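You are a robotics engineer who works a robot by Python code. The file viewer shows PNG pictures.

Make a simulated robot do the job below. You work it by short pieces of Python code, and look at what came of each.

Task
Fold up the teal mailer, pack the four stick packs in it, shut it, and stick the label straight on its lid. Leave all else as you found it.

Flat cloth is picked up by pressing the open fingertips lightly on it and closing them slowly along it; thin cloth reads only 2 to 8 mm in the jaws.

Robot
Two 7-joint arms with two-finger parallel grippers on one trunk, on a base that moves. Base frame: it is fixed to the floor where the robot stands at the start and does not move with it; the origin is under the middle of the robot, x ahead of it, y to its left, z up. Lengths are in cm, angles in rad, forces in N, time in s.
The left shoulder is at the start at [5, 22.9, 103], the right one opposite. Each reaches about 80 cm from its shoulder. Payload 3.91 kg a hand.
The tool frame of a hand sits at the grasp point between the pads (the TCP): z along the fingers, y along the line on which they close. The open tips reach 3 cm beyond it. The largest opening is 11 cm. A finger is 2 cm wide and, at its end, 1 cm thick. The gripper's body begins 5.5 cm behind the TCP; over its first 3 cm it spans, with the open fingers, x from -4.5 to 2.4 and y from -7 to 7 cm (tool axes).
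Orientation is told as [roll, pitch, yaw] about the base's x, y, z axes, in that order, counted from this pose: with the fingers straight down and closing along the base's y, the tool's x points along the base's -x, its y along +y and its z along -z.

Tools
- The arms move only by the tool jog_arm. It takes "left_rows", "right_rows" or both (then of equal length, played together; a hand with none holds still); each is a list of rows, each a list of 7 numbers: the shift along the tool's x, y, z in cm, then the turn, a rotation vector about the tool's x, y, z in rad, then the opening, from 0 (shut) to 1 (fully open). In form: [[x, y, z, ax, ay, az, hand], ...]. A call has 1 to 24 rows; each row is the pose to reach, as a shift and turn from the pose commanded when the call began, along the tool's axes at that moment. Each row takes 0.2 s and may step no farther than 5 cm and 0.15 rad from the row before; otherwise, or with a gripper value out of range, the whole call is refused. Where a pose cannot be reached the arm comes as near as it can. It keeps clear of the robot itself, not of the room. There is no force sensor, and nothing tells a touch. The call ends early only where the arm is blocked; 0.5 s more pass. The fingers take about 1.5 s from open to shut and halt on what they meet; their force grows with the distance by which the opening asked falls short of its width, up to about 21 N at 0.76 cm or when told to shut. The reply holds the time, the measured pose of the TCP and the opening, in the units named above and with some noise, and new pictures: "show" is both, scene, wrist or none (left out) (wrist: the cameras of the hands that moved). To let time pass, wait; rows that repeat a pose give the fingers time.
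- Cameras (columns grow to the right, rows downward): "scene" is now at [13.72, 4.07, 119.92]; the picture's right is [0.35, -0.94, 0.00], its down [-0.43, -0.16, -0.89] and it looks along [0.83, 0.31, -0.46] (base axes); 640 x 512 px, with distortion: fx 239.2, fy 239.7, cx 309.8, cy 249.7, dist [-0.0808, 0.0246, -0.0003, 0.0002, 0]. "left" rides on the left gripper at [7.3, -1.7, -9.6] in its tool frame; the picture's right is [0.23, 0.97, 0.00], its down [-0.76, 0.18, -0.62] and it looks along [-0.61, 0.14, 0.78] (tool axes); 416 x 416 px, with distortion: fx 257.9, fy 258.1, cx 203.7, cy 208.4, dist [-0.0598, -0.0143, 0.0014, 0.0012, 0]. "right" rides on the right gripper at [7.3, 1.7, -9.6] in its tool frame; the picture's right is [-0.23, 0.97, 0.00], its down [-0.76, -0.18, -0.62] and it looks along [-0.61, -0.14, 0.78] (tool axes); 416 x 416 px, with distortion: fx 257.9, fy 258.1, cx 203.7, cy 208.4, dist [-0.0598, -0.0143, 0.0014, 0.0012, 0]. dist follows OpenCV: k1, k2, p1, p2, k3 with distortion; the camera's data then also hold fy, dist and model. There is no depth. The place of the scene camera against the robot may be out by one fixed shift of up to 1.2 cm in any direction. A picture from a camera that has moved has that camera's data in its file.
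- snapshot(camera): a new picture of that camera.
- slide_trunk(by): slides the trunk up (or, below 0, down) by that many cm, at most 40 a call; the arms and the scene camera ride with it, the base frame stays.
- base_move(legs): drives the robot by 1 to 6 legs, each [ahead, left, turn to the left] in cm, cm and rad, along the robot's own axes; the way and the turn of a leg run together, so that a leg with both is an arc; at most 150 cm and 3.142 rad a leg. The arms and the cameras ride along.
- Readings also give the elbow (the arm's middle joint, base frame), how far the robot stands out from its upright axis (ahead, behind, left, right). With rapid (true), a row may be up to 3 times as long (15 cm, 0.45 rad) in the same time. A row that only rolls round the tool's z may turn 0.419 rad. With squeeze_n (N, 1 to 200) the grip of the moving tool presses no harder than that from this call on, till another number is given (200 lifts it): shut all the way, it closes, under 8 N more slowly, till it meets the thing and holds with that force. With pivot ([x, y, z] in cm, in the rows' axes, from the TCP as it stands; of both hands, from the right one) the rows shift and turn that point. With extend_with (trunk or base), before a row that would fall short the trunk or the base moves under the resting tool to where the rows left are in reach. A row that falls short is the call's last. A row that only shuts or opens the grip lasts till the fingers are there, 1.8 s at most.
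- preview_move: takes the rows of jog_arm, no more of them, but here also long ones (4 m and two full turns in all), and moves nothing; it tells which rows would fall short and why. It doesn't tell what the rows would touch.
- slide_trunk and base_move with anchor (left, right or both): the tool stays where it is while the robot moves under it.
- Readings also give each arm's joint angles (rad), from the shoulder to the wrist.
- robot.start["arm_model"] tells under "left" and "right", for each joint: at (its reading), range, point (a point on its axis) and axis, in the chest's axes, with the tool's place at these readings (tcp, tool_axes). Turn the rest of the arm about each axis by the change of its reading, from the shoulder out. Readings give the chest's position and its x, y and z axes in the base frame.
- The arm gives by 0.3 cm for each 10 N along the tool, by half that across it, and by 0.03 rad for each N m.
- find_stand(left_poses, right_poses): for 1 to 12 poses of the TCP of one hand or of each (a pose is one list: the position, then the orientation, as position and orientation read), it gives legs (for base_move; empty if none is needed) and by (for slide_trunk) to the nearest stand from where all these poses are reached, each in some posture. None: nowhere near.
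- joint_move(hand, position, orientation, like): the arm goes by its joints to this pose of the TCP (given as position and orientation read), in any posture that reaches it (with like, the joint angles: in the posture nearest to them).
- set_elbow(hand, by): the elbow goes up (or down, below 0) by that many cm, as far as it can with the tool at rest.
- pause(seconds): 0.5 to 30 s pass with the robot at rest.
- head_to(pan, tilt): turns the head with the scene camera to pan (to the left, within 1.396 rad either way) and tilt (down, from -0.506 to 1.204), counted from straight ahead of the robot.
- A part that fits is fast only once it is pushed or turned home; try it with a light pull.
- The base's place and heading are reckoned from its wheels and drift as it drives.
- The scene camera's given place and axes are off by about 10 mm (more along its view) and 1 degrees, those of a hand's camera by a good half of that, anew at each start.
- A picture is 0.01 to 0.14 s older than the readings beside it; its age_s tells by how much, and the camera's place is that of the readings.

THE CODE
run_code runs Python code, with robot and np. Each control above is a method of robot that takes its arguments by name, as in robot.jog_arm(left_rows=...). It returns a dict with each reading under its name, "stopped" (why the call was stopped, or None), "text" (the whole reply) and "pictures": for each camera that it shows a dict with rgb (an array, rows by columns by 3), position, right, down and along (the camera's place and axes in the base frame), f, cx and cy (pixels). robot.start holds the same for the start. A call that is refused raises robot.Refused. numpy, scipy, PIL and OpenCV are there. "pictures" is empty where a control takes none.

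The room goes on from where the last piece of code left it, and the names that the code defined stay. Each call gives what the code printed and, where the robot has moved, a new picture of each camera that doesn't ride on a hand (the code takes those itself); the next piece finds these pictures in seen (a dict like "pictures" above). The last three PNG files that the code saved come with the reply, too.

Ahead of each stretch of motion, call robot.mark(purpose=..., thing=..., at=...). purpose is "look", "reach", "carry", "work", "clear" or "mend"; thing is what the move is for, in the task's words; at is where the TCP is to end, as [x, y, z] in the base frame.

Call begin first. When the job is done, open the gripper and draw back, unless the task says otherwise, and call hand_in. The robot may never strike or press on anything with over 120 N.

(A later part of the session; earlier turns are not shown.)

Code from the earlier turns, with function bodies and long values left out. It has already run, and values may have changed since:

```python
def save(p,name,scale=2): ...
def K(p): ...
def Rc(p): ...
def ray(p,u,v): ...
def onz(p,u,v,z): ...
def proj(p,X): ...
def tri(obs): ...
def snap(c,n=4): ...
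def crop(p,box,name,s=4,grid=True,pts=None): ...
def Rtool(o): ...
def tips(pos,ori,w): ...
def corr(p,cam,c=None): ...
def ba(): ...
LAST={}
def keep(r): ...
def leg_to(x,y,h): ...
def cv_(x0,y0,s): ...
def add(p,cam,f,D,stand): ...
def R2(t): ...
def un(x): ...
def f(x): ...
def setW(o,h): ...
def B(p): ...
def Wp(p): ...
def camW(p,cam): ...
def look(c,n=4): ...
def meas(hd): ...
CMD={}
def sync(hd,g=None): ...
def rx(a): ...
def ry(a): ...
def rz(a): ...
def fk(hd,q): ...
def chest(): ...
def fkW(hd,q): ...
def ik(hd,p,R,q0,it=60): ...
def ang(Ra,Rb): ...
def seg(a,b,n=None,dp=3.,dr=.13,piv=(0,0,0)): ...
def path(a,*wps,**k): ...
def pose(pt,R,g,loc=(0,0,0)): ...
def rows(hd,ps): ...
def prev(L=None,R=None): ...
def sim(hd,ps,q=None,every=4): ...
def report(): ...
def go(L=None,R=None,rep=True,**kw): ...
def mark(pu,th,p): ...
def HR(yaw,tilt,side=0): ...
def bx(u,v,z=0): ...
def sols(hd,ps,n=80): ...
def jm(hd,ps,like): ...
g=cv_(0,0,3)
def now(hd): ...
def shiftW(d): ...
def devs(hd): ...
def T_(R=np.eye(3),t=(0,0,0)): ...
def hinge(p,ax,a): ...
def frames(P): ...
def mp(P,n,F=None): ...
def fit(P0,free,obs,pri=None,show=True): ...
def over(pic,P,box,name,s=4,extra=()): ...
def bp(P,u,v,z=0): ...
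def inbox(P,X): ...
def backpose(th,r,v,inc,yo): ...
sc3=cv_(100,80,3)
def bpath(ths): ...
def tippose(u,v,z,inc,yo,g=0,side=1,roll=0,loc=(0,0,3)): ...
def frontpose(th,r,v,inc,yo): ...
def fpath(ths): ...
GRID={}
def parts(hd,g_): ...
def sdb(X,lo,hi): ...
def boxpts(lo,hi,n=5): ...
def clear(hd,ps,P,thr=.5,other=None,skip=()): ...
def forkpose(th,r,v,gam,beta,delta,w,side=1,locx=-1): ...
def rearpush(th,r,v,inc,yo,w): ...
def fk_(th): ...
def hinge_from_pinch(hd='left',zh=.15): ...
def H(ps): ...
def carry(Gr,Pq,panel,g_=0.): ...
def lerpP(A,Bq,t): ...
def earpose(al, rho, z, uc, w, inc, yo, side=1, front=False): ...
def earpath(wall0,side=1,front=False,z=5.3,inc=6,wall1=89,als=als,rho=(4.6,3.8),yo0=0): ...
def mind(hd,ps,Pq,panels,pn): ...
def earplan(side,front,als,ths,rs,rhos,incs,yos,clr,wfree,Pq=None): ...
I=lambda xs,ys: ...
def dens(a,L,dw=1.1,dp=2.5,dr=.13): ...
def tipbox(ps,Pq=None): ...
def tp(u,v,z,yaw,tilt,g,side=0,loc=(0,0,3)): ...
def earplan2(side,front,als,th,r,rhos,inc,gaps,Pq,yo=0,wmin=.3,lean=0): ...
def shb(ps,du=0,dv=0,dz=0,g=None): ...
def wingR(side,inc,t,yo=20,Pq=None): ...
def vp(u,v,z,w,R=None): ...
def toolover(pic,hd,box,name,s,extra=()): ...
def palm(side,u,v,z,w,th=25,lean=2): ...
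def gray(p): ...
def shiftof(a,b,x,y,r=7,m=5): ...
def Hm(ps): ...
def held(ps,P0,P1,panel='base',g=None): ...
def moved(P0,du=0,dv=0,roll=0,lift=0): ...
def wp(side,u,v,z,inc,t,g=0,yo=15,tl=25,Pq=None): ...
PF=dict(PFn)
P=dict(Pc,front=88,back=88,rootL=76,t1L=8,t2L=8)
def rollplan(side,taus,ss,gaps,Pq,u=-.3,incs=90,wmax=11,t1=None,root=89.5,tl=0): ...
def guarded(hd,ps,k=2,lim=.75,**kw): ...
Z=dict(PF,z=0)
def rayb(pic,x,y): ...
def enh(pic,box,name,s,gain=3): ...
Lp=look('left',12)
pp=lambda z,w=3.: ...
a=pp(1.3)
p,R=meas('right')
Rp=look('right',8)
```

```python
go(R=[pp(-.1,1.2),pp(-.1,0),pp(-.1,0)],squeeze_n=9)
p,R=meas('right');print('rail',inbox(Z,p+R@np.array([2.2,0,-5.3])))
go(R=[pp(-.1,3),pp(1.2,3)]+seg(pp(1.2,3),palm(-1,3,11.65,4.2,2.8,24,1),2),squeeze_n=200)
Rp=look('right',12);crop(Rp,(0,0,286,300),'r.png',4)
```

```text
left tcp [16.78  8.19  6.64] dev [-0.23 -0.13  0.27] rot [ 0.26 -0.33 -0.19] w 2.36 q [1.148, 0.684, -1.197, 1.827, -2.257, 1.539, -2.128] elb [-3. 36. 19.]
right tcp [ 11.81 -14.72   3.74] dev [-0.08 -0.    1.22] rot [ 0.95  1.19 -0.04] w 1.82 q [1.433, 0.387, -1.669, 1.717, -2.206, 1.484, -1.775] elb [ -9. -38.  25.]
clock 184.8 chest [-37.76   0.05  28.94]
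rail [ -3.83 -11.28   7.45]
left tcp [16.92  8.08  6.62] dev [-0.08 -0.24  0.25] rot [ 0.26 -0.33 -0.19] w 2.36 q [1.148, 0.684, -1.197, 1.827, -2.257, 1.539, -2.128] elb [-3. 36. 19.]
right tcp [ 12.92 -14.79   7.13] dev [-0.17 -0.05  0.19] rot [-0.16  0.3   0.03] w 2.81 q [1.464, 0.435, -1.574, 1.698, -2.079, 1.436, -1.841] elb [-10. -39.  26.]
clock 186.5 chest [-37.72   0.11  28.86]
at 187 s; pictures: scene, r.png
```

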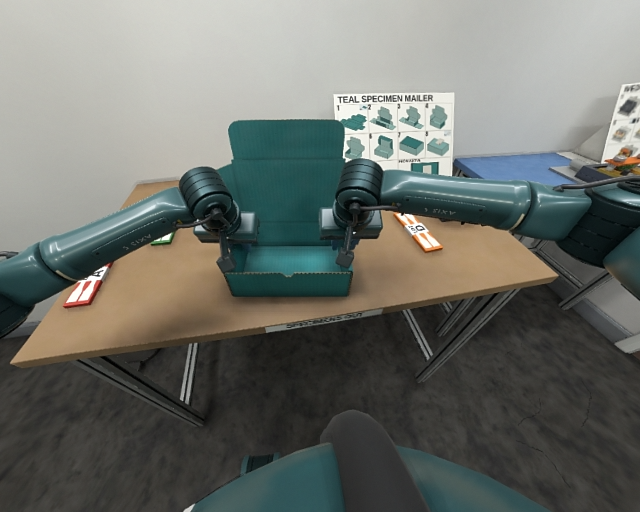

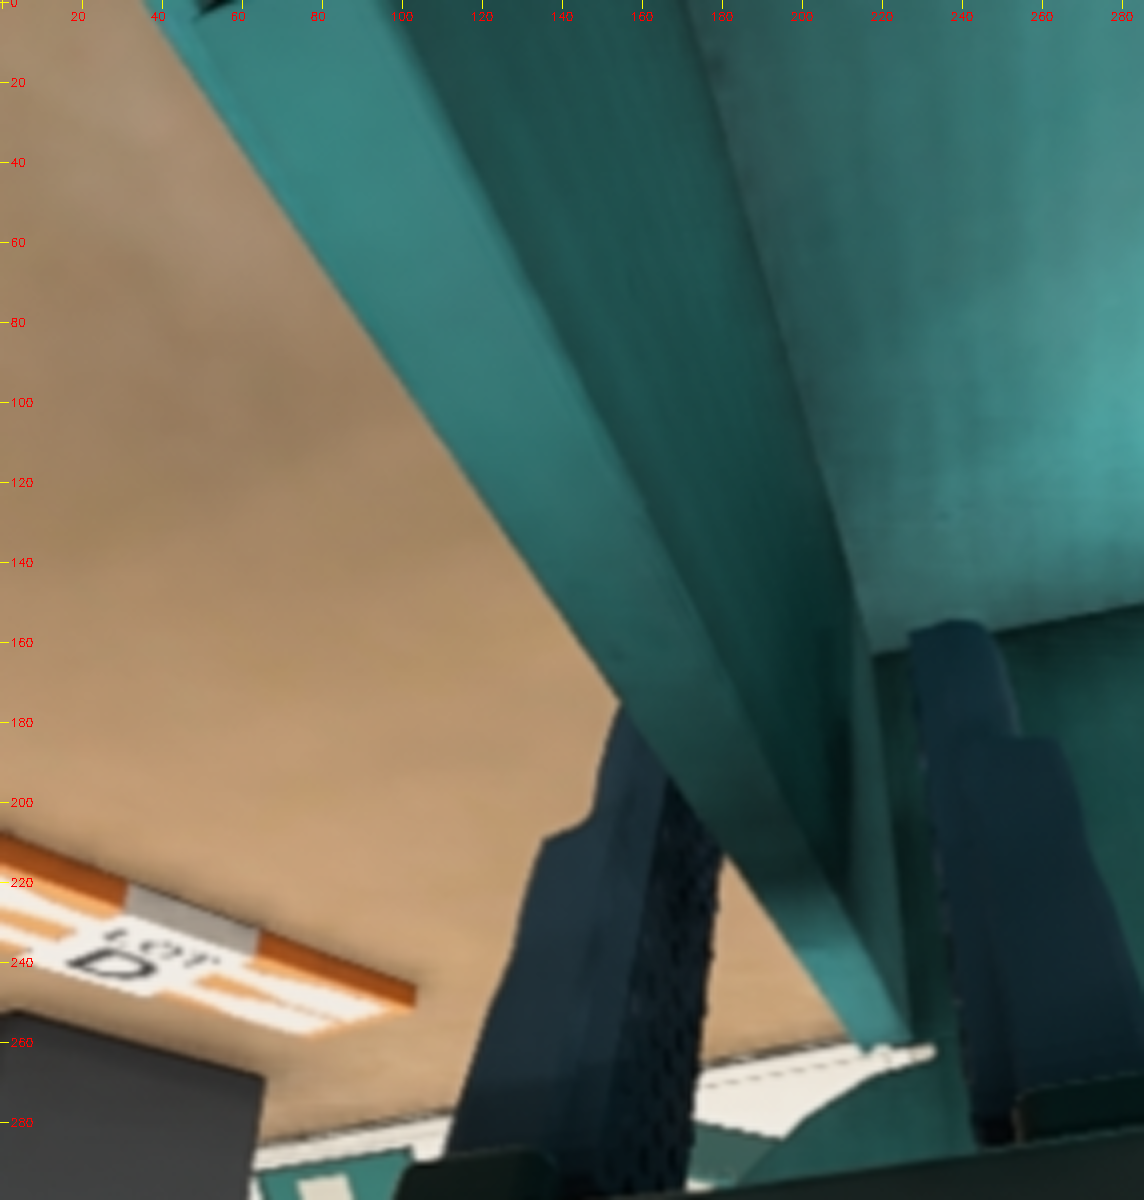

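```python
P.update(t1L=90,t2L=90,rootL=89,rootR=89,feL=90,beL=90)
S0=look('scene',8);Lp=look('left',8);Rp=look('right',8)
crop(S0,(55,190,195,320),'s.png',8);crop(Lp,(296,190,416,310),'l.png',8);crop(S0,(380,160,510,270),'r.png',8)
```

```text
at 187 s; pictures: s.png, l.png, r.png
```

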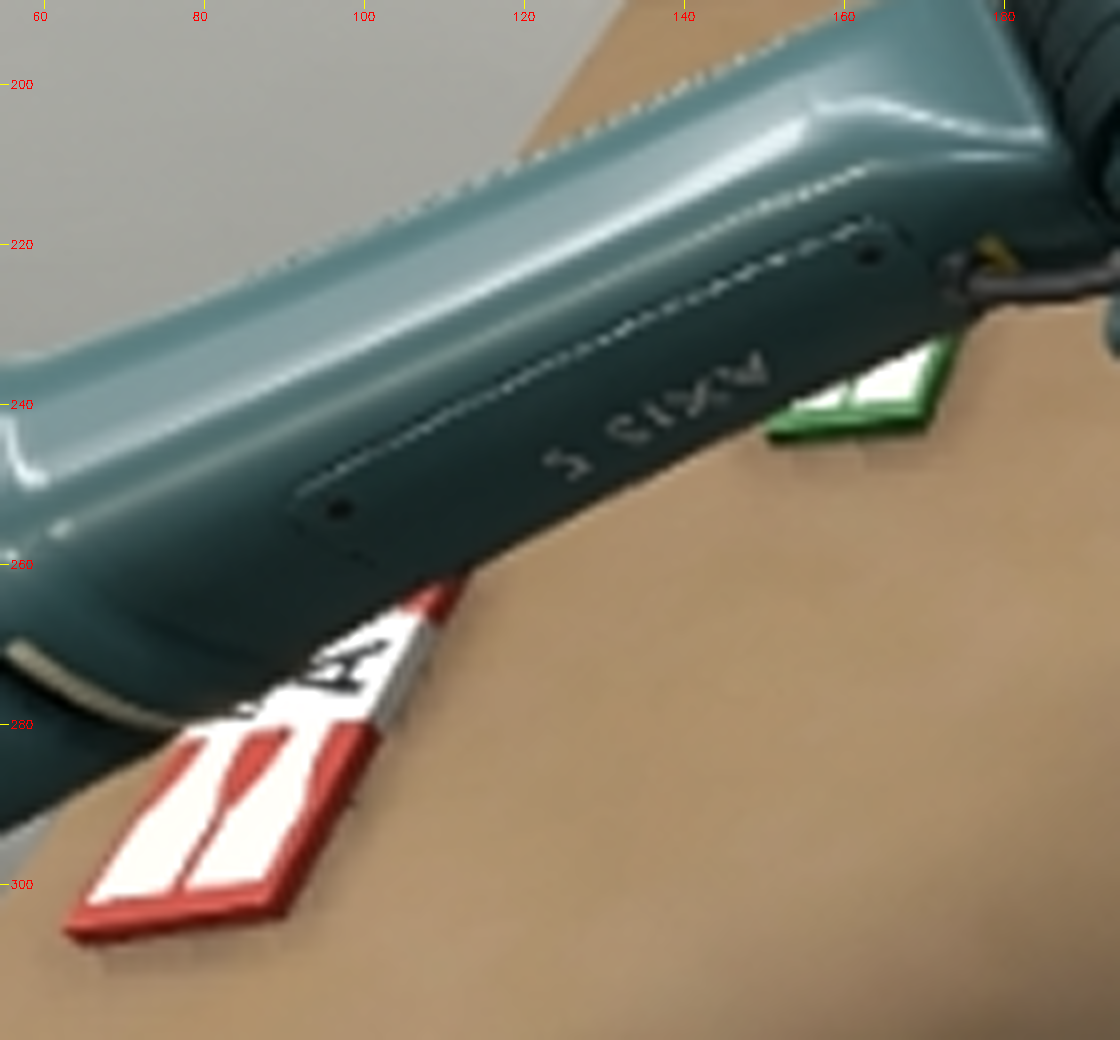

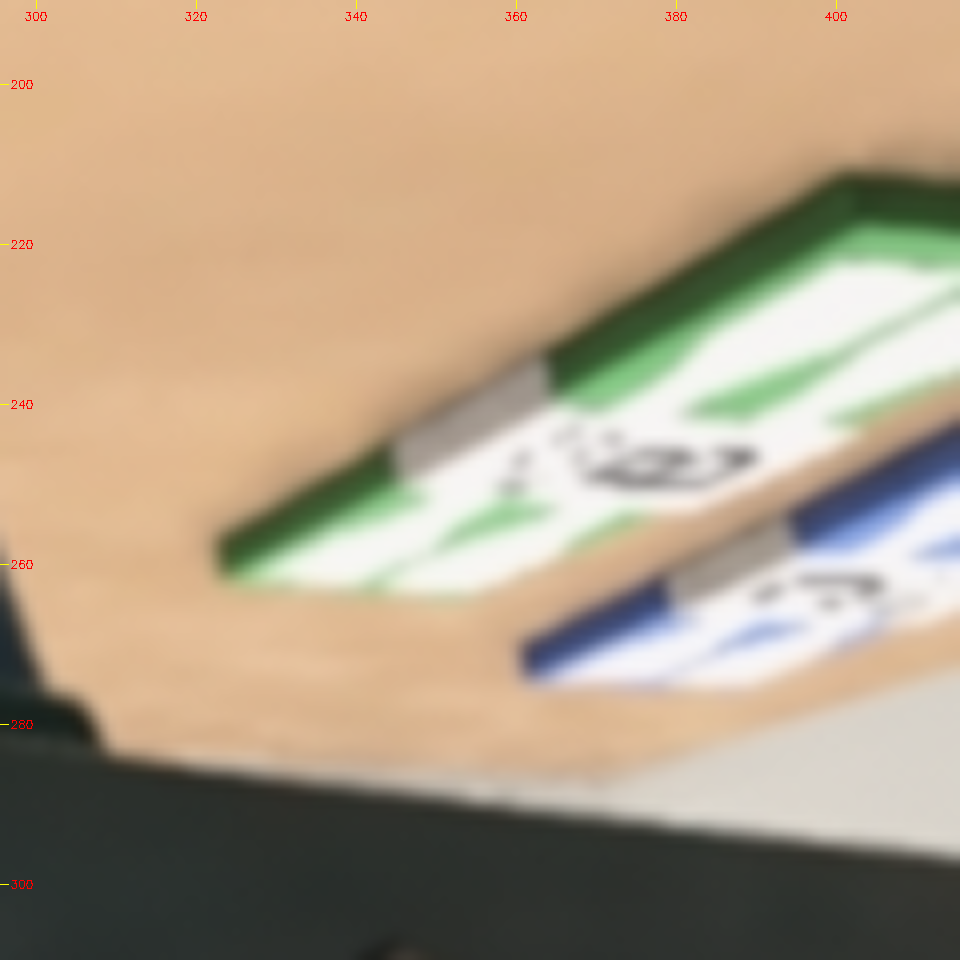

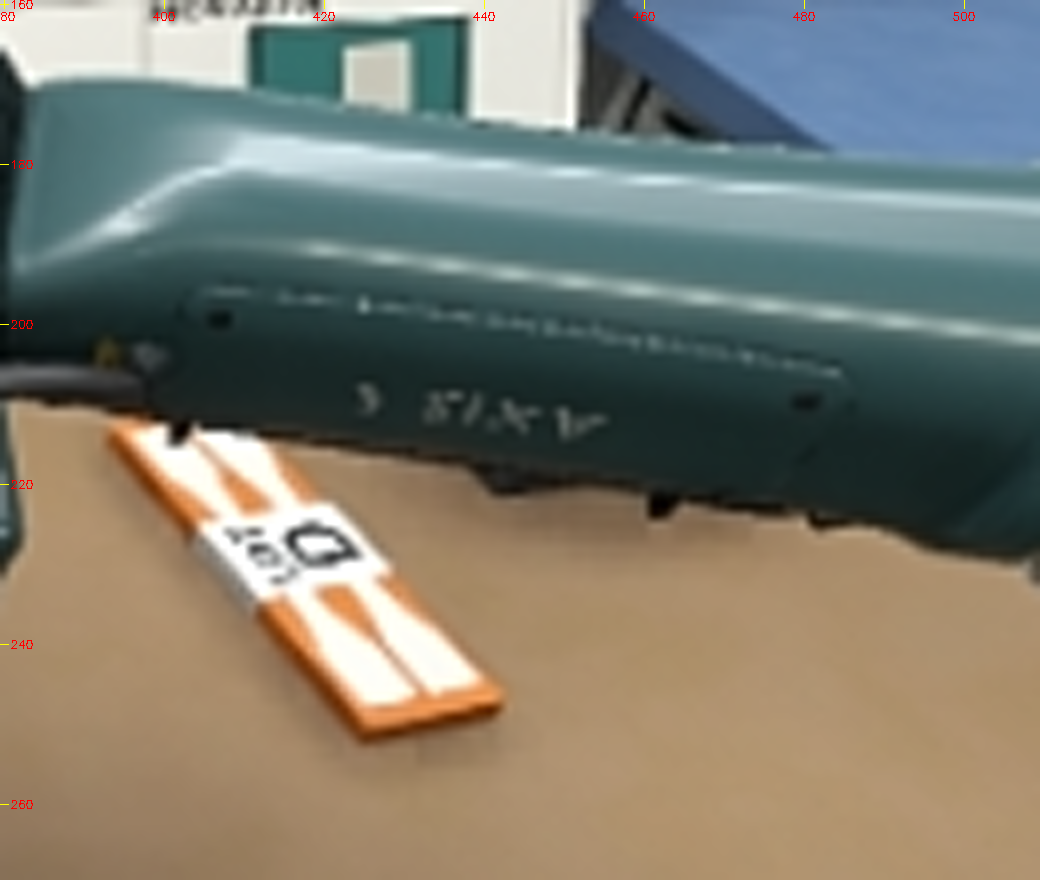

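```python
def rectfit(pts):
    pts=np.array(pts);c=pts.mean(0);d=(pts[0]+pts[1]-pts[2]-pts[3])/2;w=((pts[1]+pts[2])-(pts[0]+pts[3]))/2
    return c.round(2),round(np.degrees(np.arctan2(d[1],d[0])),1),round(np.linalg.norm(d),2),round(np.linalg.norm(w),2)
TOP=.8
cA=cv_(55,190,8);cD=cv_(380,160,8);cl=cv_(296,190,8)
PK={}
PK['A']=[onz(S0,*p,TOP) for p in[(100.5,250.5),(118,249.5),cA(285,902),cA(64,930)]]
PK['B']=[onz(S0,*sc3(*p),TOP) for p in[(204,383),(254,380),(211,486),(154,490)]]
PK['C']=[onz(S0,*sc3(*p),TOP) for p in[(122,362),(172,359),(140,455),(84,460)]]
PK['D']=[onz(S0,*p,TOP) for p in[cD(106,430),sc3(925,394),cD(503,692),cD(366,727)]]
for k,v in PK.items(): print(k,rectfit(v),np.array(v)[:,:2].round(1).tolist())
print('B from left cam',[onz(Lp,*cl(*p),z).round(1) for p,z in[((855,222),TOP),((845,172),-.1),((222,578),TOP),((218,540),-.1)]])
print('C from left cam',[onz(Lp,*cl(*p),z).round(1) for p,z in[((525,683),TOP),((522,645),-.1)]])
def pk(c,yaw,tilt,s=0,z=.2,w=7,flip=False):
    pt=np.array([c[0]+s*np.cos(np.radians(yaw)),c[1]+s*np.sin(np.radians(yaw)),z]);R=HR(yaw,tilt)
    if flip: R=R@rz(180)
    return pose(pt,R,w/11,(0,0,3))
def shoulder(hd): return fkW(hd,LAST[hd+'_joint angles'])[2][1]
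for k,hd,tl,s in[('A','left',0,0),('D','right',0,0),('B','left',15,-3),('B','left',22,-2),('C','left',35,-5),('C','left',42,-4),('C','left',48,-4)]:
    c,yw,_,_=rectfit(PK[k]);ps=pk(c,yw,tl,s);q,e=ik(hd,ps[0],ps[1],LAST[hd+'_joint angles'],300)
    print(k,tl,s,'err %.3f'%e,q,'dist %.1f'%np.linalg.norm(ps[0]-19*ps[1][:,2]-shoulder(hd)))
for tl,v in[(0,0),(15,-3),(22,-2),(40,-4)]:
    ps=pose(bp(PF,.8,v,2.5),HR(90+PF['yaw'],tl),0,(0,0,3));q,e=ik('left',ps[0],ps[1],LAST['left_joint angles'],300);print('place',tl,'err %.3f'%e,q,fkW('left',q)[2][3].round(),clear('left',(ps[0],ps[1],5.3/11),P,.5))
```

```text
A (array([18.88, 42.85,  0.8 ]), np.float64(-0.5), np.float64(16.43), np.float64(5.09)) [[27.3, 45.1], [26.9, 40.5], [10.6, 40.2], [10.7, 45.7]]
B (array([35.99, 29.68,  0.8 ]), np.float64(-1.4), np.float64(16.57), np.float64(5.16)) [[44.5, 32.1], [44.0, 26.9], [27.5, 27.4], [27.9, 32.4]]
C (array([42.  , 38.79,  0.8 ]), np.float64(6.4), np.float64(17.21), np.float64(5.41)) [[50.9, 42.5], [50.3, 37.0], [33.3, 35.2], [33.6, 40.4]]
D (array([ 20.75, -38.22,   0.8 ]), np.float64(5.5), np.float64(16.08), np.float64(5.21)) [[28.6, -34.9], [28.9, -40.0], [13.1, -41.6], [12.4, -36.3]]
B from left cam [array([27.1, 27.4,  0.8]), array([27.5, 27.8, -0.1]), array([43.7, 27.1,  0.8]), array([44.2, 27.3, -0.1])]
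C from left cam [array([50.6, 37.5,  0.8]), array([50.7, 37.7, -0.1])]
A 0 0 err 0.000 [ 1.12  1.12 -1.1   1.19 -1.77  1.55 -2.97] dist 52.8
D 0 0 err 0.202 [ 1.47  0.39 -1.6   0.6  -1.57  1.45 -2.98] dist 59.5
B 15 -3 err 0.000 [ 1.26  0.67 -1.14  0.83 -1.97  1.32 -2.9 ] dist 57.5
B 22 -2 err 0.000 [ 1.21  0.73 -1.12  0.95 -2.02  1.21 -2.83] dist 56.1
C 35 -5 err 0.000 [ 1.14  0.83 -1.09  0.9  -2.09  0.93 -2.79] dist 56.7
C 42 -4 err 0.000 [ 1.1   0.86 -1.09  0.96 -2.17  0.8  -2.7 ] dist 55.9
C 48 -4 err 0.000 [ 1.04  0.91 -1.11  1.05 -2.29  0.69 -2.55] dist 54.8
place 0 err 0.000 [ 1.1   0.19 -0.98  1.35 -2.16  1.89 -0.65] [-1. 22. 16.] 
place 15 err 0.000 [ 1.22 -0.02 -1.15  1.12 -2.24  1.98 -0.61] [-1. 15. 19.] 
place 22 err 0.000 [ 1.29 -0.04 -1.31  1.06 -2.15  1.99 -0.59] [-0. 14. 21.] 
place 40 err 0.000 [ 1.4  -0.36 -1.66  0.58 -2.05  1.99 -0.68] [-4.  5. 24.] body/feR 0.3, body/beR 0.2, body/rootR 0.1, body/t2R -0.4
at 187 s; pictures: none, as the robot has not moved
```

```python
PKc={k:rectfit(v)[:2] for k,v in PK.items()}
PKc['B']=(np.array([35.8,29.8,.8]),-1.2);PKc['C']=(np.array([42.1,39.,.8]),6.4)
P.update(front=89,back=88.5)
def yawpath(a,b,ya,yb,ta,tb,n,mid=None):
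    # tip position along a (quadratic) curve, yaw and tilt linear
    pa=a[0]+a[1]@[0,0,3];pb=b[0]+b[1]@[0,0,3];m=(pa+pb)/2 if mid is None else np.array(mid,float);out=[]
    for i in range(1,n+1):
        t=i/n;out.append(pose((1-t)**2*pa+2*t*(1-t)*m+t*t*pb,HR(ya+(yb-ya)*t,ta+(tb-ta)*t),a[2]+(b[2]-a[2])*t,(0,0,3)))
    return out
def chk(hd,ps,Pq=None,thr=.8,other=None,pack=None):
    Pq=Pq or P;F=frames(Pq);bad=0
    for i,a in enumerate(ps):
        c=clear(hd,a,Pq,thr,other=other[min(i,len(other)-1)] if other else None)
        if pack is not None:
            M=Hm(a)@pack
            for k,G in GRID.items():
                d=sdb(((G@F[k].T)[:,:3]-M[:3,3])@M[:3,:3],np.array([-8.3,-2.6,0]),np.array([8.3,2.6,.9])).min()-.15
                if d<thr and k!='base': c+=' PACK/%s %.1f'%(k,d)
        if c: print(hd,i,c);bad+=1
    return bad
def packT(ps,c,yaw): return np.linalg.inv(Hm(ps))@Hm((np.array([c[0],c[1],-.1]),rz(yaw)))
def shw(ps,d,g=None): return (ps[0]+np.array(d,float),ps[1],ps[2] if g is None else g)
gA=pk(*PKc['A'],6,0,.25,6.8);gD=pk(*PKc['D'],14,0,.35,6.8)
uL=shb(CMD['left'],-1,0,5.6);uR=shb(CMD['right'],-1,0,5.2)
preA=shw(gA,(-.3,0,4.5));preD=shw(gD,(-.8,0,4.5))
AL=seg(CMD['left'],uL,2)+yawpath(uL,preA,PF['yaw'],PKc['A'][1],25,6,11,mid=(16,26,15))
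AR=seg(CMD['right'],uR,2)+yawpath(uR,preD,PF['yaw'],PKc['D'][1],24,14,11,mid=(14,-28,15))
chk('left',AL);chk('right',AR)
qa=sim('left',AL+seg(preA,gA),every=5);qd=sim('right',AR+seg(preD,gD),every=5)
prev(L=AL+seg(preA,gA),R=AR+seg(preD,gD))
```

```text
left 0 tip+/rootL 0.7, tip-/t2L 0.6
right 0 tip-/rootR 0.7
0 err 0.000 [ 1.19  0.69 -1.17  1.86 -2.21  1.59 -2.13] elb [-3. 36. 20.] wr [ 9.  9. 26.]
5 err 0.000 [ 1.22  1.01 -1.02  1.87 -1.91  1.65 -2.34] elb [-8. 44. 24.] wr [10. 22. 32.]
10 err 0.000 [ 1.15  1.22 -1.    1.58 -1.78  1.59 -2.72] elb [-13.  48.  25.] wr [14. 37. 30.]
14 err 0.000 [ 1.05  1.2  -1.05  1.32 -1.78  1.44 -2.92] elb [-13.  48.  23.] wr [17. 43. 22.]
0 err 0.000 [ 1.5   0.44 -1.55  1.72 -2.04  1.48 -1.84] elb [-10. -39.  27.] wr [  5. -13.  27.]
5 err 0.000 [ 1.56  0.67 -1.46  1.69 -1.85  1.46 -2.21] elb [-14. -45.  29.] wr [  7. -23.  32.]
10 err 0.000 [ 1.51  0.74 -1.46  1.37 -1.74  1.38 -2.72] elb [-16. -46.  28.] wr [ 12. -35.  29.]
14 err 0.000 [ 1.4   0.65 -1.5   1.06 -1.71  1.24 -2.97] elb [-14. -44.  25.] wr [ 15. -39.  22.]
every row is in reach
at 187 s; pictures: scene
```

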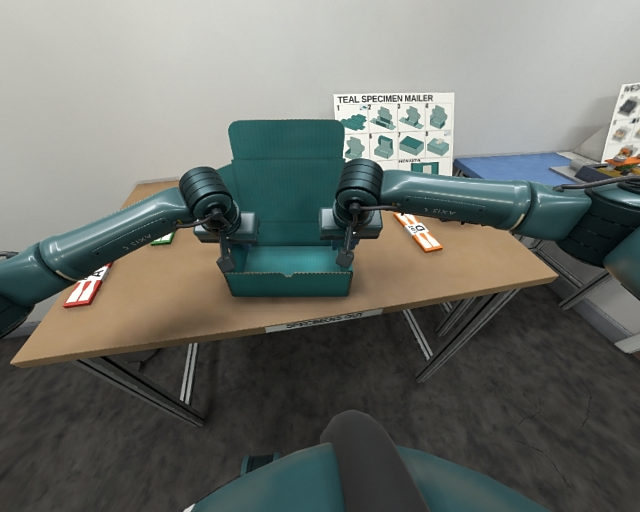

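```python
mark('reach','stick packs A and D',gA[0])
go(L=AL,R=AR)
S0=look('scene');Lp=look('left');Rp=look('right')
def prect(c,yaw,z=.8): return [np.array([c[0],c[1],z])+rz(yaw)@[a,b,0] for a,b in[(8.2,2.55),(8.2,-2.55),(-8.2,-2.55),(-8.2,2.55)]]
over(Lp,P,(0,0,416,320),'l.png',3,extra=[prect(*PKc[k]) for k in 'ABC']);over(Rp,P,(0,0,416,320),'r.png',3,extra=[prect(*PKc['D'])]);over(S0,P,(180,100,400,320),'s.png',5)
```

```text
left tcp [18.35 42.65  8.16] dev [ 0.09 -0.2   0.43] rot [-0.   -0.02 -0.24] w 6.78 q [1.107, 1.211, -0.993, 1.353, -1.78, 1.569, -2.911] elb [-13.  48.  24.]
right tcp [ 18.95 -38.22   7.99] dev [-0.28  0.07  0.23] rot [-0.18  0.12 -0.21] w 6.82 q [1.461, 0.7, -1.457, 1.159, -1.716, 1.34, -2.934] elb [-15. -46.  27.]
clock 189.7 chest [-37.74   0.09  28.88]
at 190 s; pictures: scene, l.png, r.png, s.png
```

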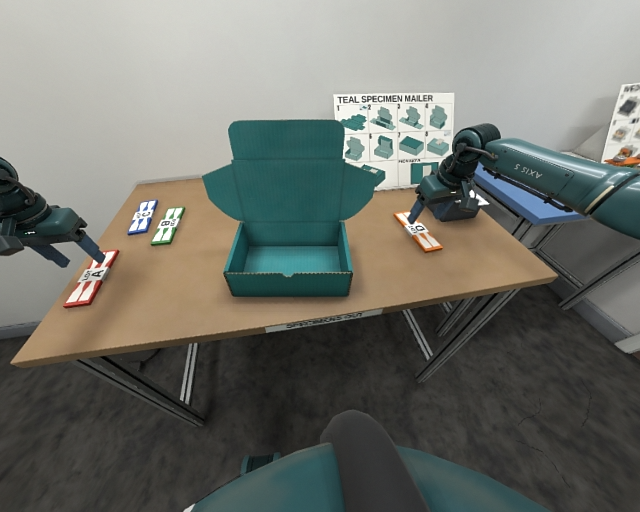

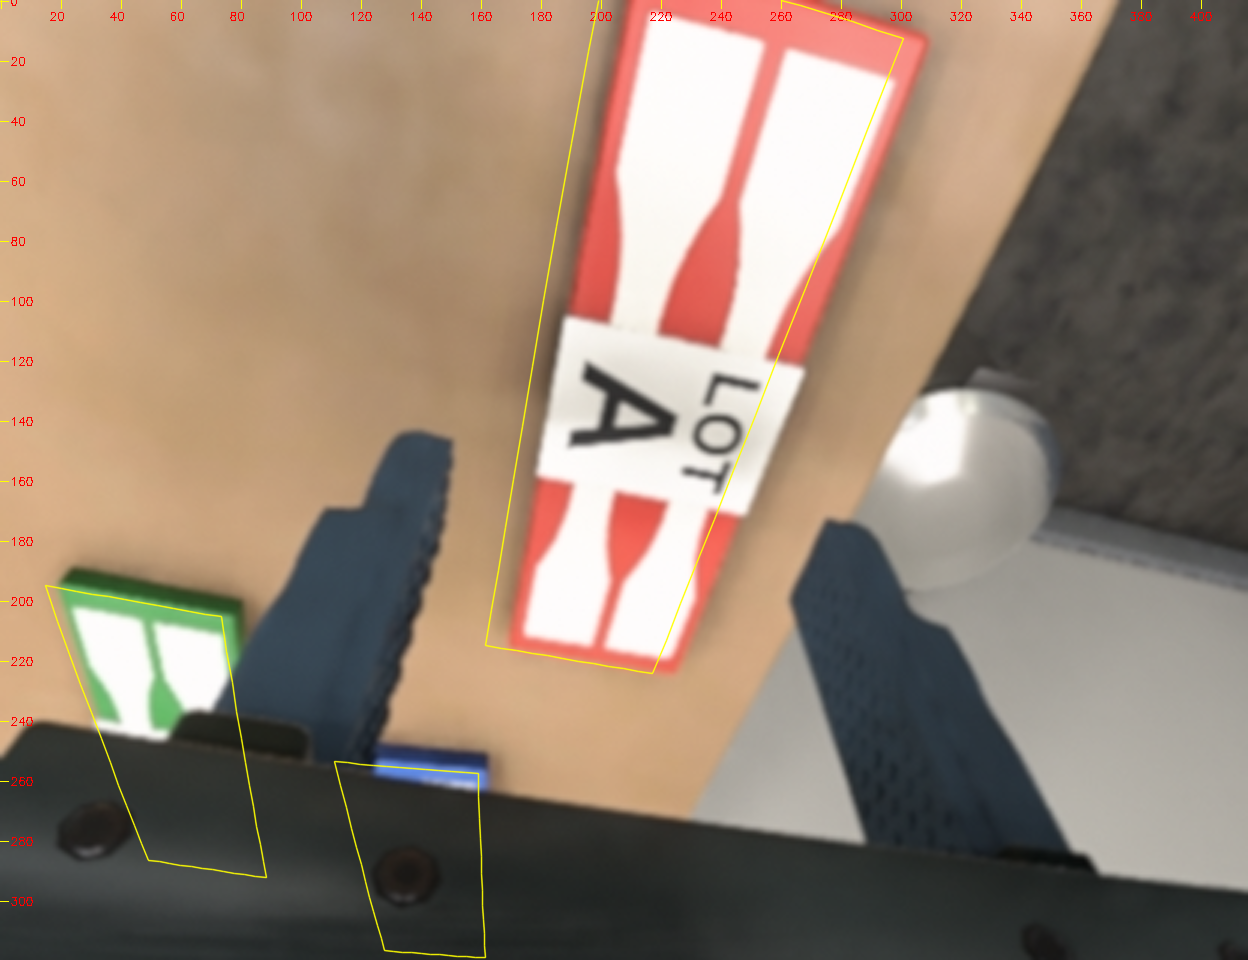

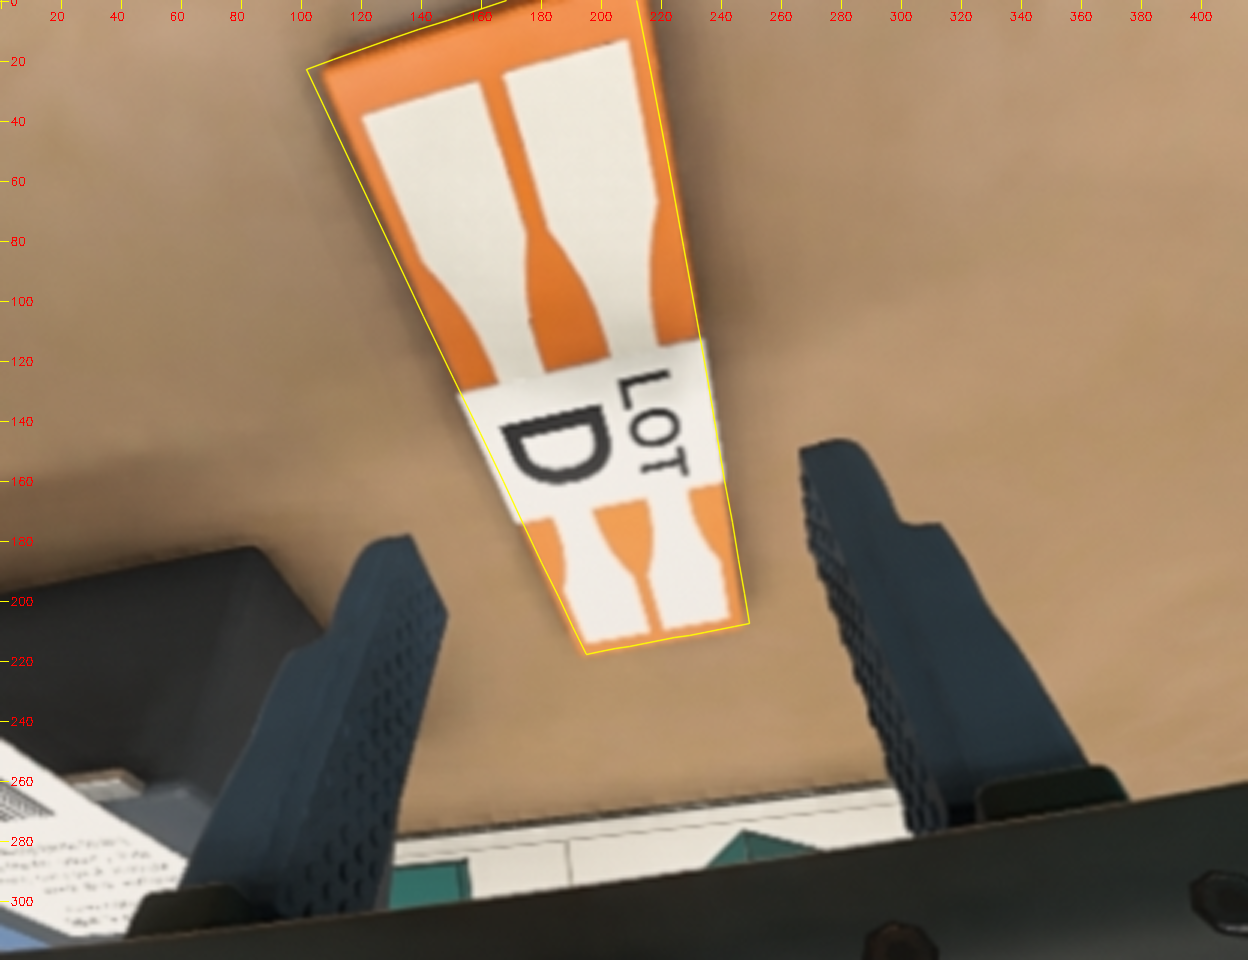

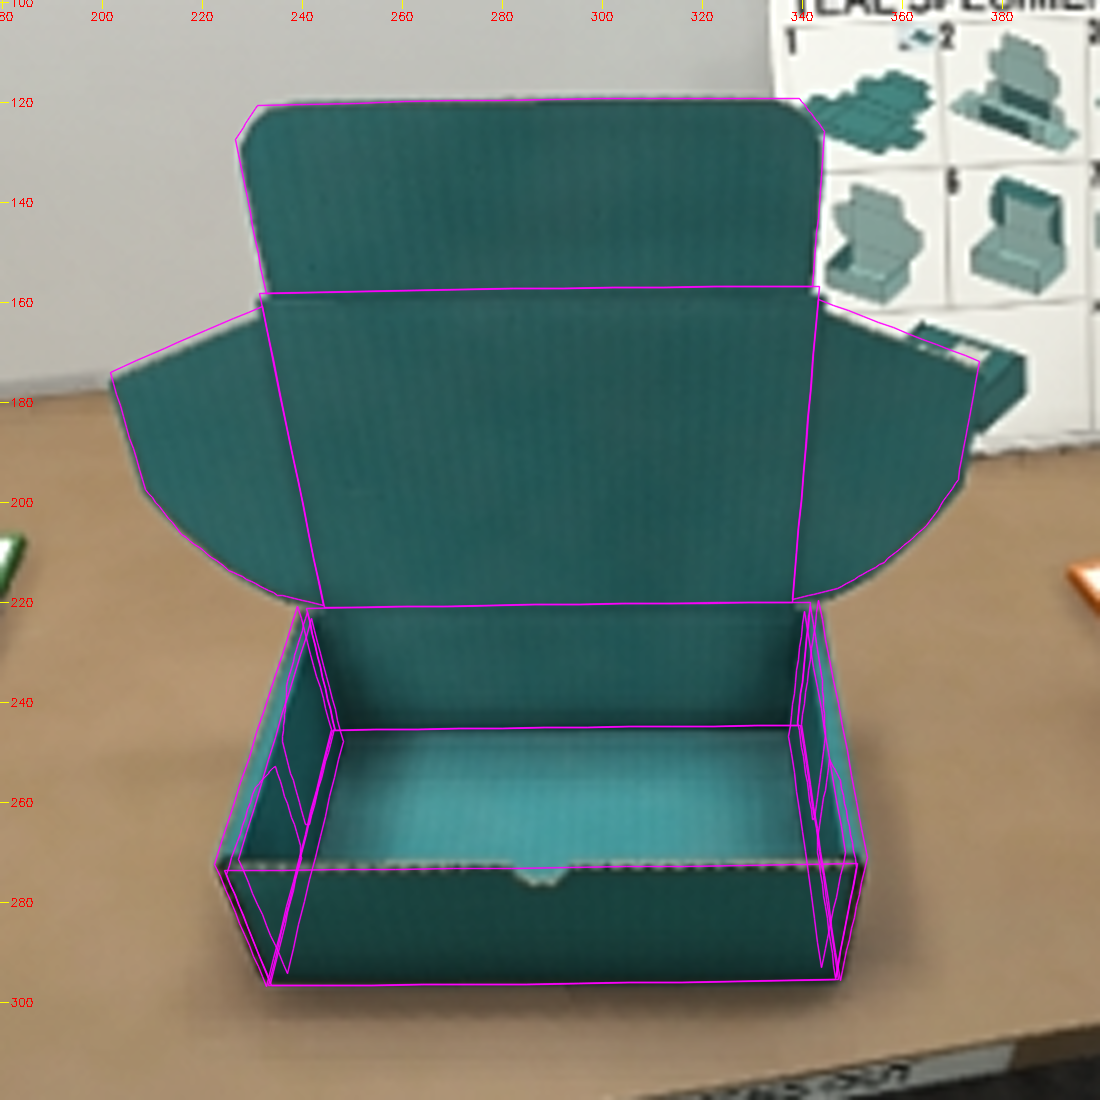

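```python
band=[onz(Lp,*g(*p),.85) for p in[(748,515),(537,475),(565,316),(805,368)]]
print(rectfit(band),[onz(Lp,*g(*p),.8).round(2) for p in[(928,35),(678,672),(508,645)]])
e1,e2=onz(Lp,*g(928,35),.8),onz(Lp,*g(678,672),.8);yA=np.degrees(np.arctan2(*(e2-e1)[1::-1]))
PKc['A']=(rectfit(band)[0],yA);print(PKc['A'])
print('B near',[onz(Lp,*g(*p),.8).round(2) for p in[(60,588),(243,618)]],'C near left',onz(Lp,*g(488,770),.8).round(2))
assert abs(yA)<4 and np.linalg.norm(PKc['A'][0][:2]-[18.9,43.3])<1
gA=shw(pk(*PKc['A'],6,0,0,6.8),(0,.15,0));gD=shw(pk(*PKc['D'],14,0,.15,6.8),(.2,0,0))
go(L=seg(CMD['left'],gA,3)+[shw(gA,(0,0,0),0)],R=seg(CMD['right'],gD,3)+[shw(gD,(0,0,0),0)],squeeze_n=12)
Lp=look('left');Rp=look('right');crop(Lp,(0,0,416,320),'l.png',2);crop(Rp,(0,0,416,320),'r.png',2)
```

```text
(array([18.8 , 43.46,  0.85]), np.float64(0.9), np.float64(4.0), np.float64(5.29)) [array([10.54, 45.86,  0.8 ]), array([26.86, 46.05,  0.8 ]), array([26.88, 40.87,  0.8 ])]
(array([18.8 , 43.46,  0.85]), np.float64(0.6648406867159737))
B near [array([27.55, 27.86,  0.8 ]), array([27.55, 33.16,  0.8 ])] C near left [33.37 40.94  0.8 ]
left tcp [18.61 43.5   3.36] dev [ 0.12 -0.11  0.38] rot [ 0.17 -0.13 -0.53] w 5.14 q [1.026, 1.194, -1.019, 1.299, -1.794, 1.452, -2.923] elb [-13.  48.  23.]
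right tcp [ 20.02 -38.49   3.19] dev [-0.2  -0.2   0.13] rot [-0.18  0.12 -0.21] w 5.14 q [1.386, 0.648, -1.471, 1.059, -1.735, 1.248, -2.976] elb [-14. -44.  25.]
clock 192.2 chest [-37.72   0.11  28.88]
at 192 s; pictures: scene, l.png, r.png
```

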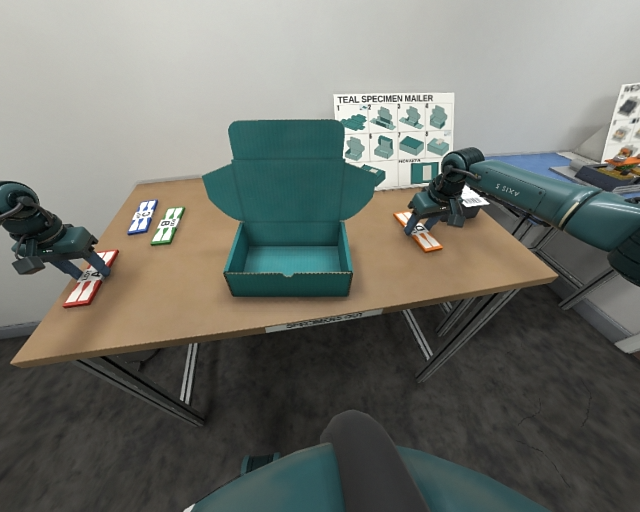

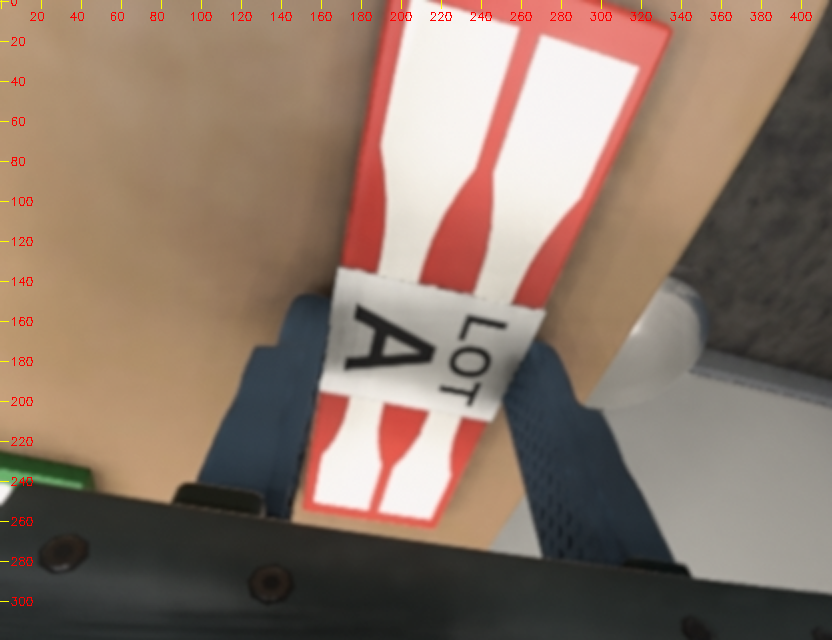

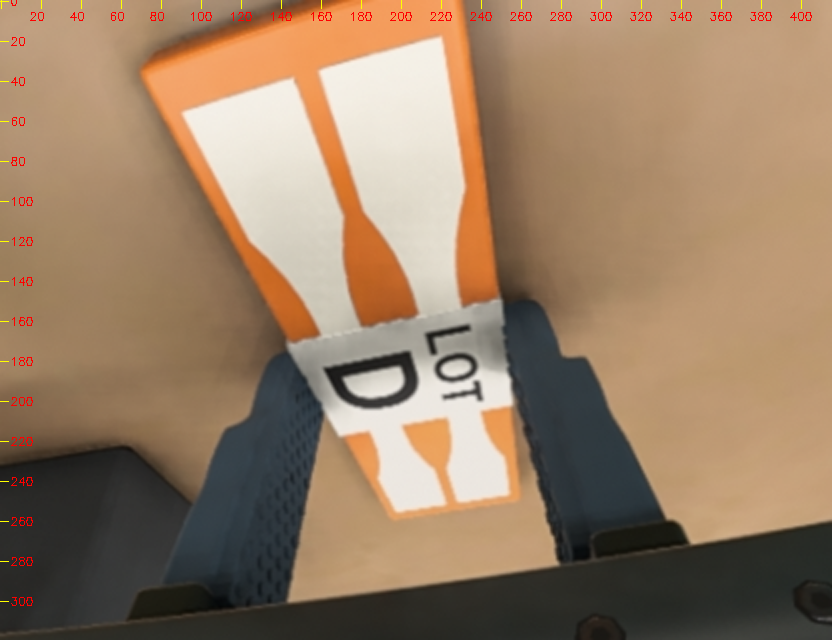

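```python
from scipy.interpolate import PchipInterpolator
def spl(start,y0,t0,wps,dp=3.2,dr=.135,g0=None,s0=0):
    # wps: (tip W xyz, yaw, tilt, width[, side]); smooth path resampled under the row limits
    K=[list(start[0]+start[1]@[0,0,3])+[y0,t0,start[2]*11 if g0 is None else g0,s0]]+[list(w[0])+list(w[1:4])+[w[4] if len(w)>4 else 0] for w in wps]
    K=np.array(K,float);cost=lambda D:np.maximum(np.linalg.norm(D[:,:3],axis=1)/dp,np.radians(np.linalg.norm(D[:,[3,4,6]],axis=1))/dr)
    s=np.r_[0,np.cumsum(np.maximum(cost(np.diff(K,axis=0)),.3))];f=PchipInterpolator(s,K);tt=np.linspace(0,s[-1],400);X=f(tt)
    c=np.r_[0,np.cumsum(cost(np.diff(X,axis=0))+1e-6)];n=int(np.ceil(c[-1]));Y=f(np.interp(np.linspace(0,c[-1],n+1)[1:],c,tt))
    return [pose(y[:3],HR(y[3],y[4],y[6]),y[5]/11,(0,0,3)) for y in Y]
by=PF['yaw'];b_=lambda u,v,z:bp(PF,u,v,z)
def tipW(ps): return ps[0]+ps[1]@[0,0,3]
TA=packT(gA,*PKc['A']);TD=packT(gD,*PKc['D'])
CL=spl(CMD['left'],PKc['A'][1],6,[(tipW(gA)+[-.5,-1.5,4],3,6,0),(b_(-1.5,24,11),45,2,0),(b_(-.8,10,11),by+86,0,0),(b_(0,1.8,9.3),by+90,1,0),(b_(.3,.2,5),by+90,4,0),(b_(.3,0,1.6),by+90,6,0)])
plA=pose(b_(.3,0,.6),HR(by+90,6),0,(0,0,3))
CR=spl(CMD['right'],PKc['D'][1],14,[(tipW(gD)+[-1,.5,4],3,14,0),(b_(-1,-27,10.5),-50,7,0)],dp=1.6,dr=.07)
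chk('left',CL+[plA],pack=TA,other=CR);chk('right',CR,pack=TD);print(len(CL),len(CR))
qa=sim('left',CL+[plA],every=3);qd=sim('right',CR,every=5)
prev(L=CL+[plA],R=CR)
```

```text
left 19 tip+/base 0.3, tip-/base 0.3, tip+/TABLE 0.5, tip-/TABLE 0.5
19 17
0 err 0.000 [ 1.05  1.21 -0.99  1.36 -1.79  1.52 -2.86] elb [-13.  48.  24.] wr [16. 43. 25.]
3 err 0.000 [ 1.14  1.14 -0.96  1.55 -1.81  1.72 -2.39] elb [-11.  47.  24.] wr [15. 35. 30.]
6 err 0.000 [ 1.24  0.98 -0.99  1.63 -1.8   1.86 -1.85] elb [-7. 44. 24.] wr [15. 26. 32.]
9 err 0.000 [ 1.29  0.78 -1.03  1.64 -1.78  1.92 -1.29] elb [-4. 39. 23.] wr [15. 17. 33.]
12 err 0.000 [ 1.31  0.57 -1.06  1.59 -1.8   1.93 -0.76] elb [-1. 33. 23.] wr [14.  9. 33.]
15 err 0.000 [ 1.32  0.32 -1.11  1.45 -1.87  1.92 -0.56] elb [ 1. 25. 22.] wr [14. -0. 32.]
18 err 0.000 [ 1.2   0.19 -1.19  1.32 -2.06  1.85 -0.57] elb [ 0. 21. 19.] wr [13. -5. 23.]
19 err 0.000 [ 1.19  0.19 -1.19  1.32 -2.08  1.84 -0.58] elb [-0. 21. 18.] wr [13. -5. 22.]
0 err 0.000 [ 1.4   0.66 -1.45  1.08 -1.74  1.28 -2.96] elb [-14. -44.  25.] wr [ 15. -39.  23.]
5 err 0.000 [ 1.47  0.74 -1.4   1.36 -1.79  1.46 -2.55] elb [-16. -46.  27.] wr [ 12. -35.  29.]
10 err 0.000 [ 1.5   0.77 -1.39  1.56 -1.78  1.62 -2.06] elb [-16. -47.  28.] wr [  9. -31.  31.]
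15 err 0.000 [ 1.51  0.77 -1.39  1.69 -1.73  1.72 -1.6 ] elb [-16. -47.  28.] wr [  7. -28.  32.]
16 err 0.000 [ 1.51  0.77 -1.38  1.72 -1.71  1.73 -1.5 ] elb [-16. -47.  28.] wr [  6. -27.  32.]
every row is in reach
at 192 s; pictures: scene
```

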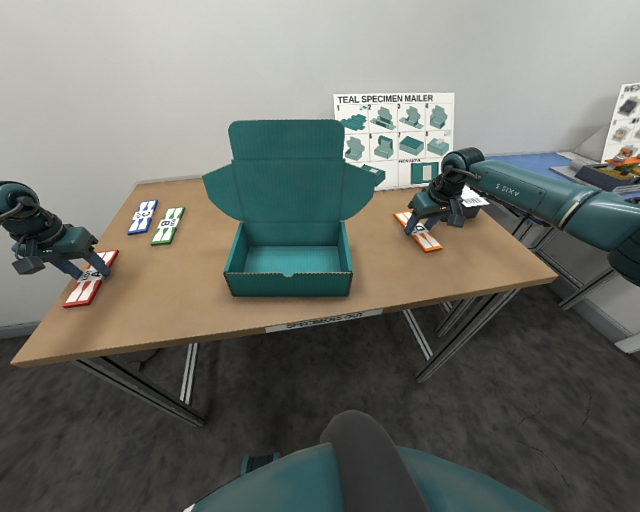

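```python
mark('carry','stick pack A into the teal mailer',plA[0])
go(L=CL+[plA],R=CR)
S0=look('scene');Lp=look('left');Rp=look('right')
over(Lp,P,(0,0,416,320),'l.png',2);crop(Rp,(0,0,416,320),'r.png',2)
```

```text
left tcp [13.35 -3.5   3.76] dev [-0.14 -0.14  0.18] rot [ 0.09  0.1  -0.61] w 5.12 q [1.388, 0.232, -1.506, 1.318, -1.799, 1.642, -0.506] elb [ 1. 22. 24.]
right tcp [  7.48 -29.48  13.62] dev [-0.09 -0.3   0.14] rot [-0.29  0.27 -0.12] w 5.15 q [1.546, 0.778, -1.433, 1.724, -1.691, 1.71, -1.497] elb [-17. -47.  29.]
clock 196.7 chest [-37.75   0.16  29.07]
at 197 s; pictures: scene, l.png, r.png
```

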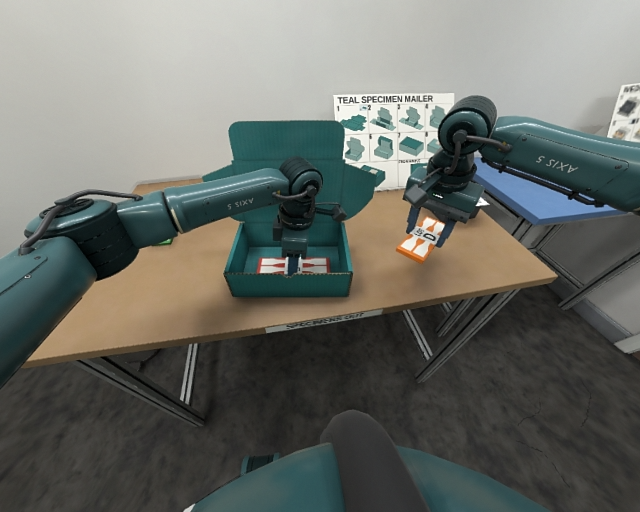

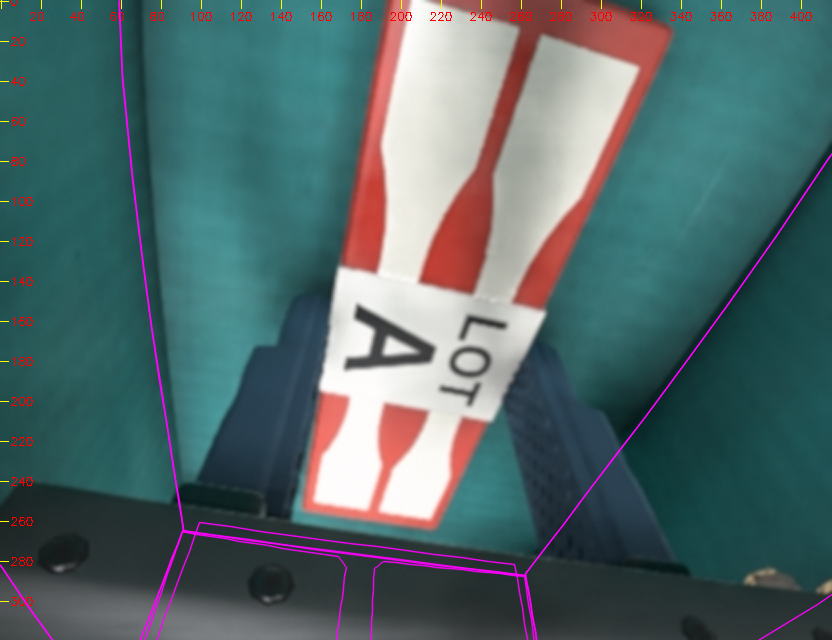

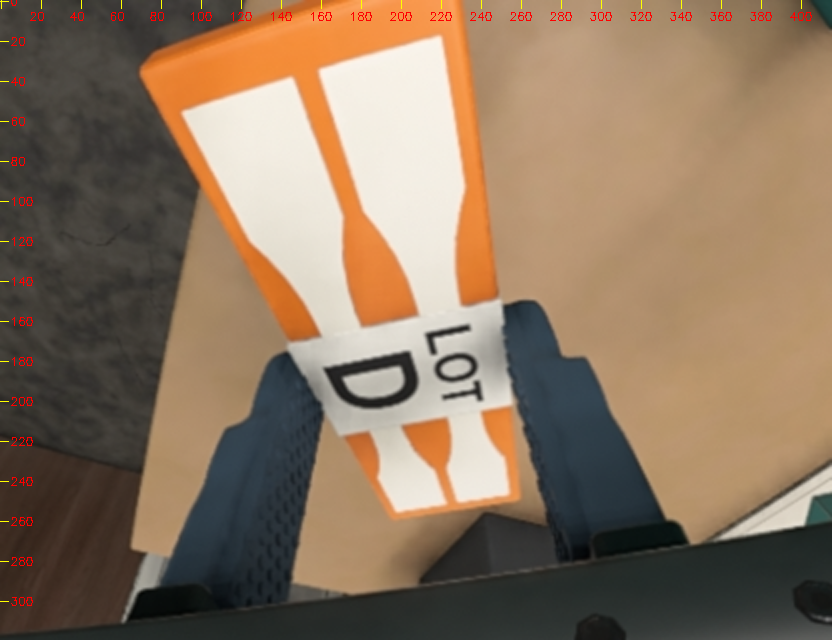

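```python
PKc['B']=(np.array([35.75,30.3,.8]),-.8);PKc['C']=(np.array([42.,39.3,.8]),6.4)
def pkf(c,yaw,tilt,s=0,z=.2,w=6.6):
    pt=np.array([c[0]+s*np.cos(np.radians(yaw)),c[1]+s*np.sin(np.radians(yaw)),z]);return pose(pt,HR(yaw+180,-tilt),w/11,(0,0,3))
gB=pkf(*PKc['B'],18,-.8,.1);preB=shw(gB,(-1.3,0,4.3))
relA=shw(plA,(0,0,-.05),6.5/11)
AL=[relA]+spl(relA,by+90,6,[(b_(.1,.5,5),by+90,2,6.5),(b_(-.5,8,10),by+91,-5,6.5),(b_(-1,21,10.5),by+105,-10,6.5),(b_(8,32,8.5),135,-14,6.6),(tipW(preB),PKc['B'][1]+180,-18,6.6)])
plD=pose(b_(.3,0,1.45),HR(by-90,14),0,(0,0,3))
CR2=[CMD['right']]*5+spl(CMD['right'],-50,7,[(b_(-.8,-15,11.5),by-75,3,0),(b_(-.3,-6,11),by-89,3,0),(b_(.1,-1.5,9.3),by-90,6,0),(b_(.3,-.2,5.5),by-90,11,0),(b_(.3,0,2.5),by-90,14,0)])+[plD]
print(len(AL),len(CR2));chk('left',AL,other=CR2);chk('right',CR2,pack=TD)
qa=sim('left',AL+seg(preB,gB),every=4);qd=sim('right',CR2,every=4)
prev(L=AL+seg(preB,gB),R=CR2)
```

```text
21 18
left 0 tip+/base 0.2, tip-/base 0.2, tip+/TABLE 0.4, tip-/TABLE 0.4
right 13  PACK/t2R 0.8
0 err 0.000 [ 1.39  0.23 -1.51  1.31 -1.8   1.64 -0.5 ] elb [ 1. 22. 24.] wr [13. -5. 22.]
4 err 0.000 [ 1.47  0.53 -1.34  1.54 -1.63  1.69 -0.56] elb [ 0. 31. 27.] wr [14.  5. 32.]
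8 err 0.000 [ 1.41  0.88 -1.25  1.64 -1.56  1.64 -0.63] elb [-5. 41. 26.] wr [15. 19. 32.]
12 err 0.000 [ 1.39  0.95 -1.22  1.37 -1.61  1.55 -0.5 ] elb [-6. 43. 26.] wr [20. 29. 31.]
16 err 0.000 [ 1.38  0.86 -1.24  1.09 -1.72  1.42 -0.17] elb [-4. 40. 26.] wr [24. 32. 29.]
20 err 0.000 [ 1.37  0.73 -1.27  0.89 -1.88  1.3   0.29] elb [-2. 37. 25.] wr [27. 30. 25.]
22 err 0.000 [ 1.32  0.65 -1.28  0.72 -1.87  1.21  0.21] elb [-1. 35. 23.] wr [28. 30. 21.]
0 err 0.000 [ 1.54  0.77 -1.43  1.72 -1.7   1.7  -1.5 ] elb [-16. -47.  29.] wr [  6. -27.  32.]
4 err 0.000 [ 1.54  0.77 -1.43  1.72 -1.7   1.7  -1.5 ] elb [-16. -47.  29.] wr [  6. -27.  32.]
8 err 0.000 [ 1.56  0.51 -1.42  1.57 -1.62  1.75 -0.89] elb [-11. -41.  29.] wr [  9. -19.  33.]
12 err 0.000 [ 1.57  0.16 -1.43  1.29 -1.64  1.75 -0.46] elb [ -6. -31.  29.] wr [12. -8. 33.]
16 err 0.000 [ 1.47 -0.2  -1.6   0.86 -1.75  1.71 -0.51] elb [ -6. -20.  26.] wr [14.  2. 24.]
17 err 0.000 [ 1.45 -0.2  -1.61  0.85 -1.77  1.7  -0.51] elb [ -6. -20.  26.] wr [14.  2. 23.]
every row is in reach
at 197 s; pictures: scene
```

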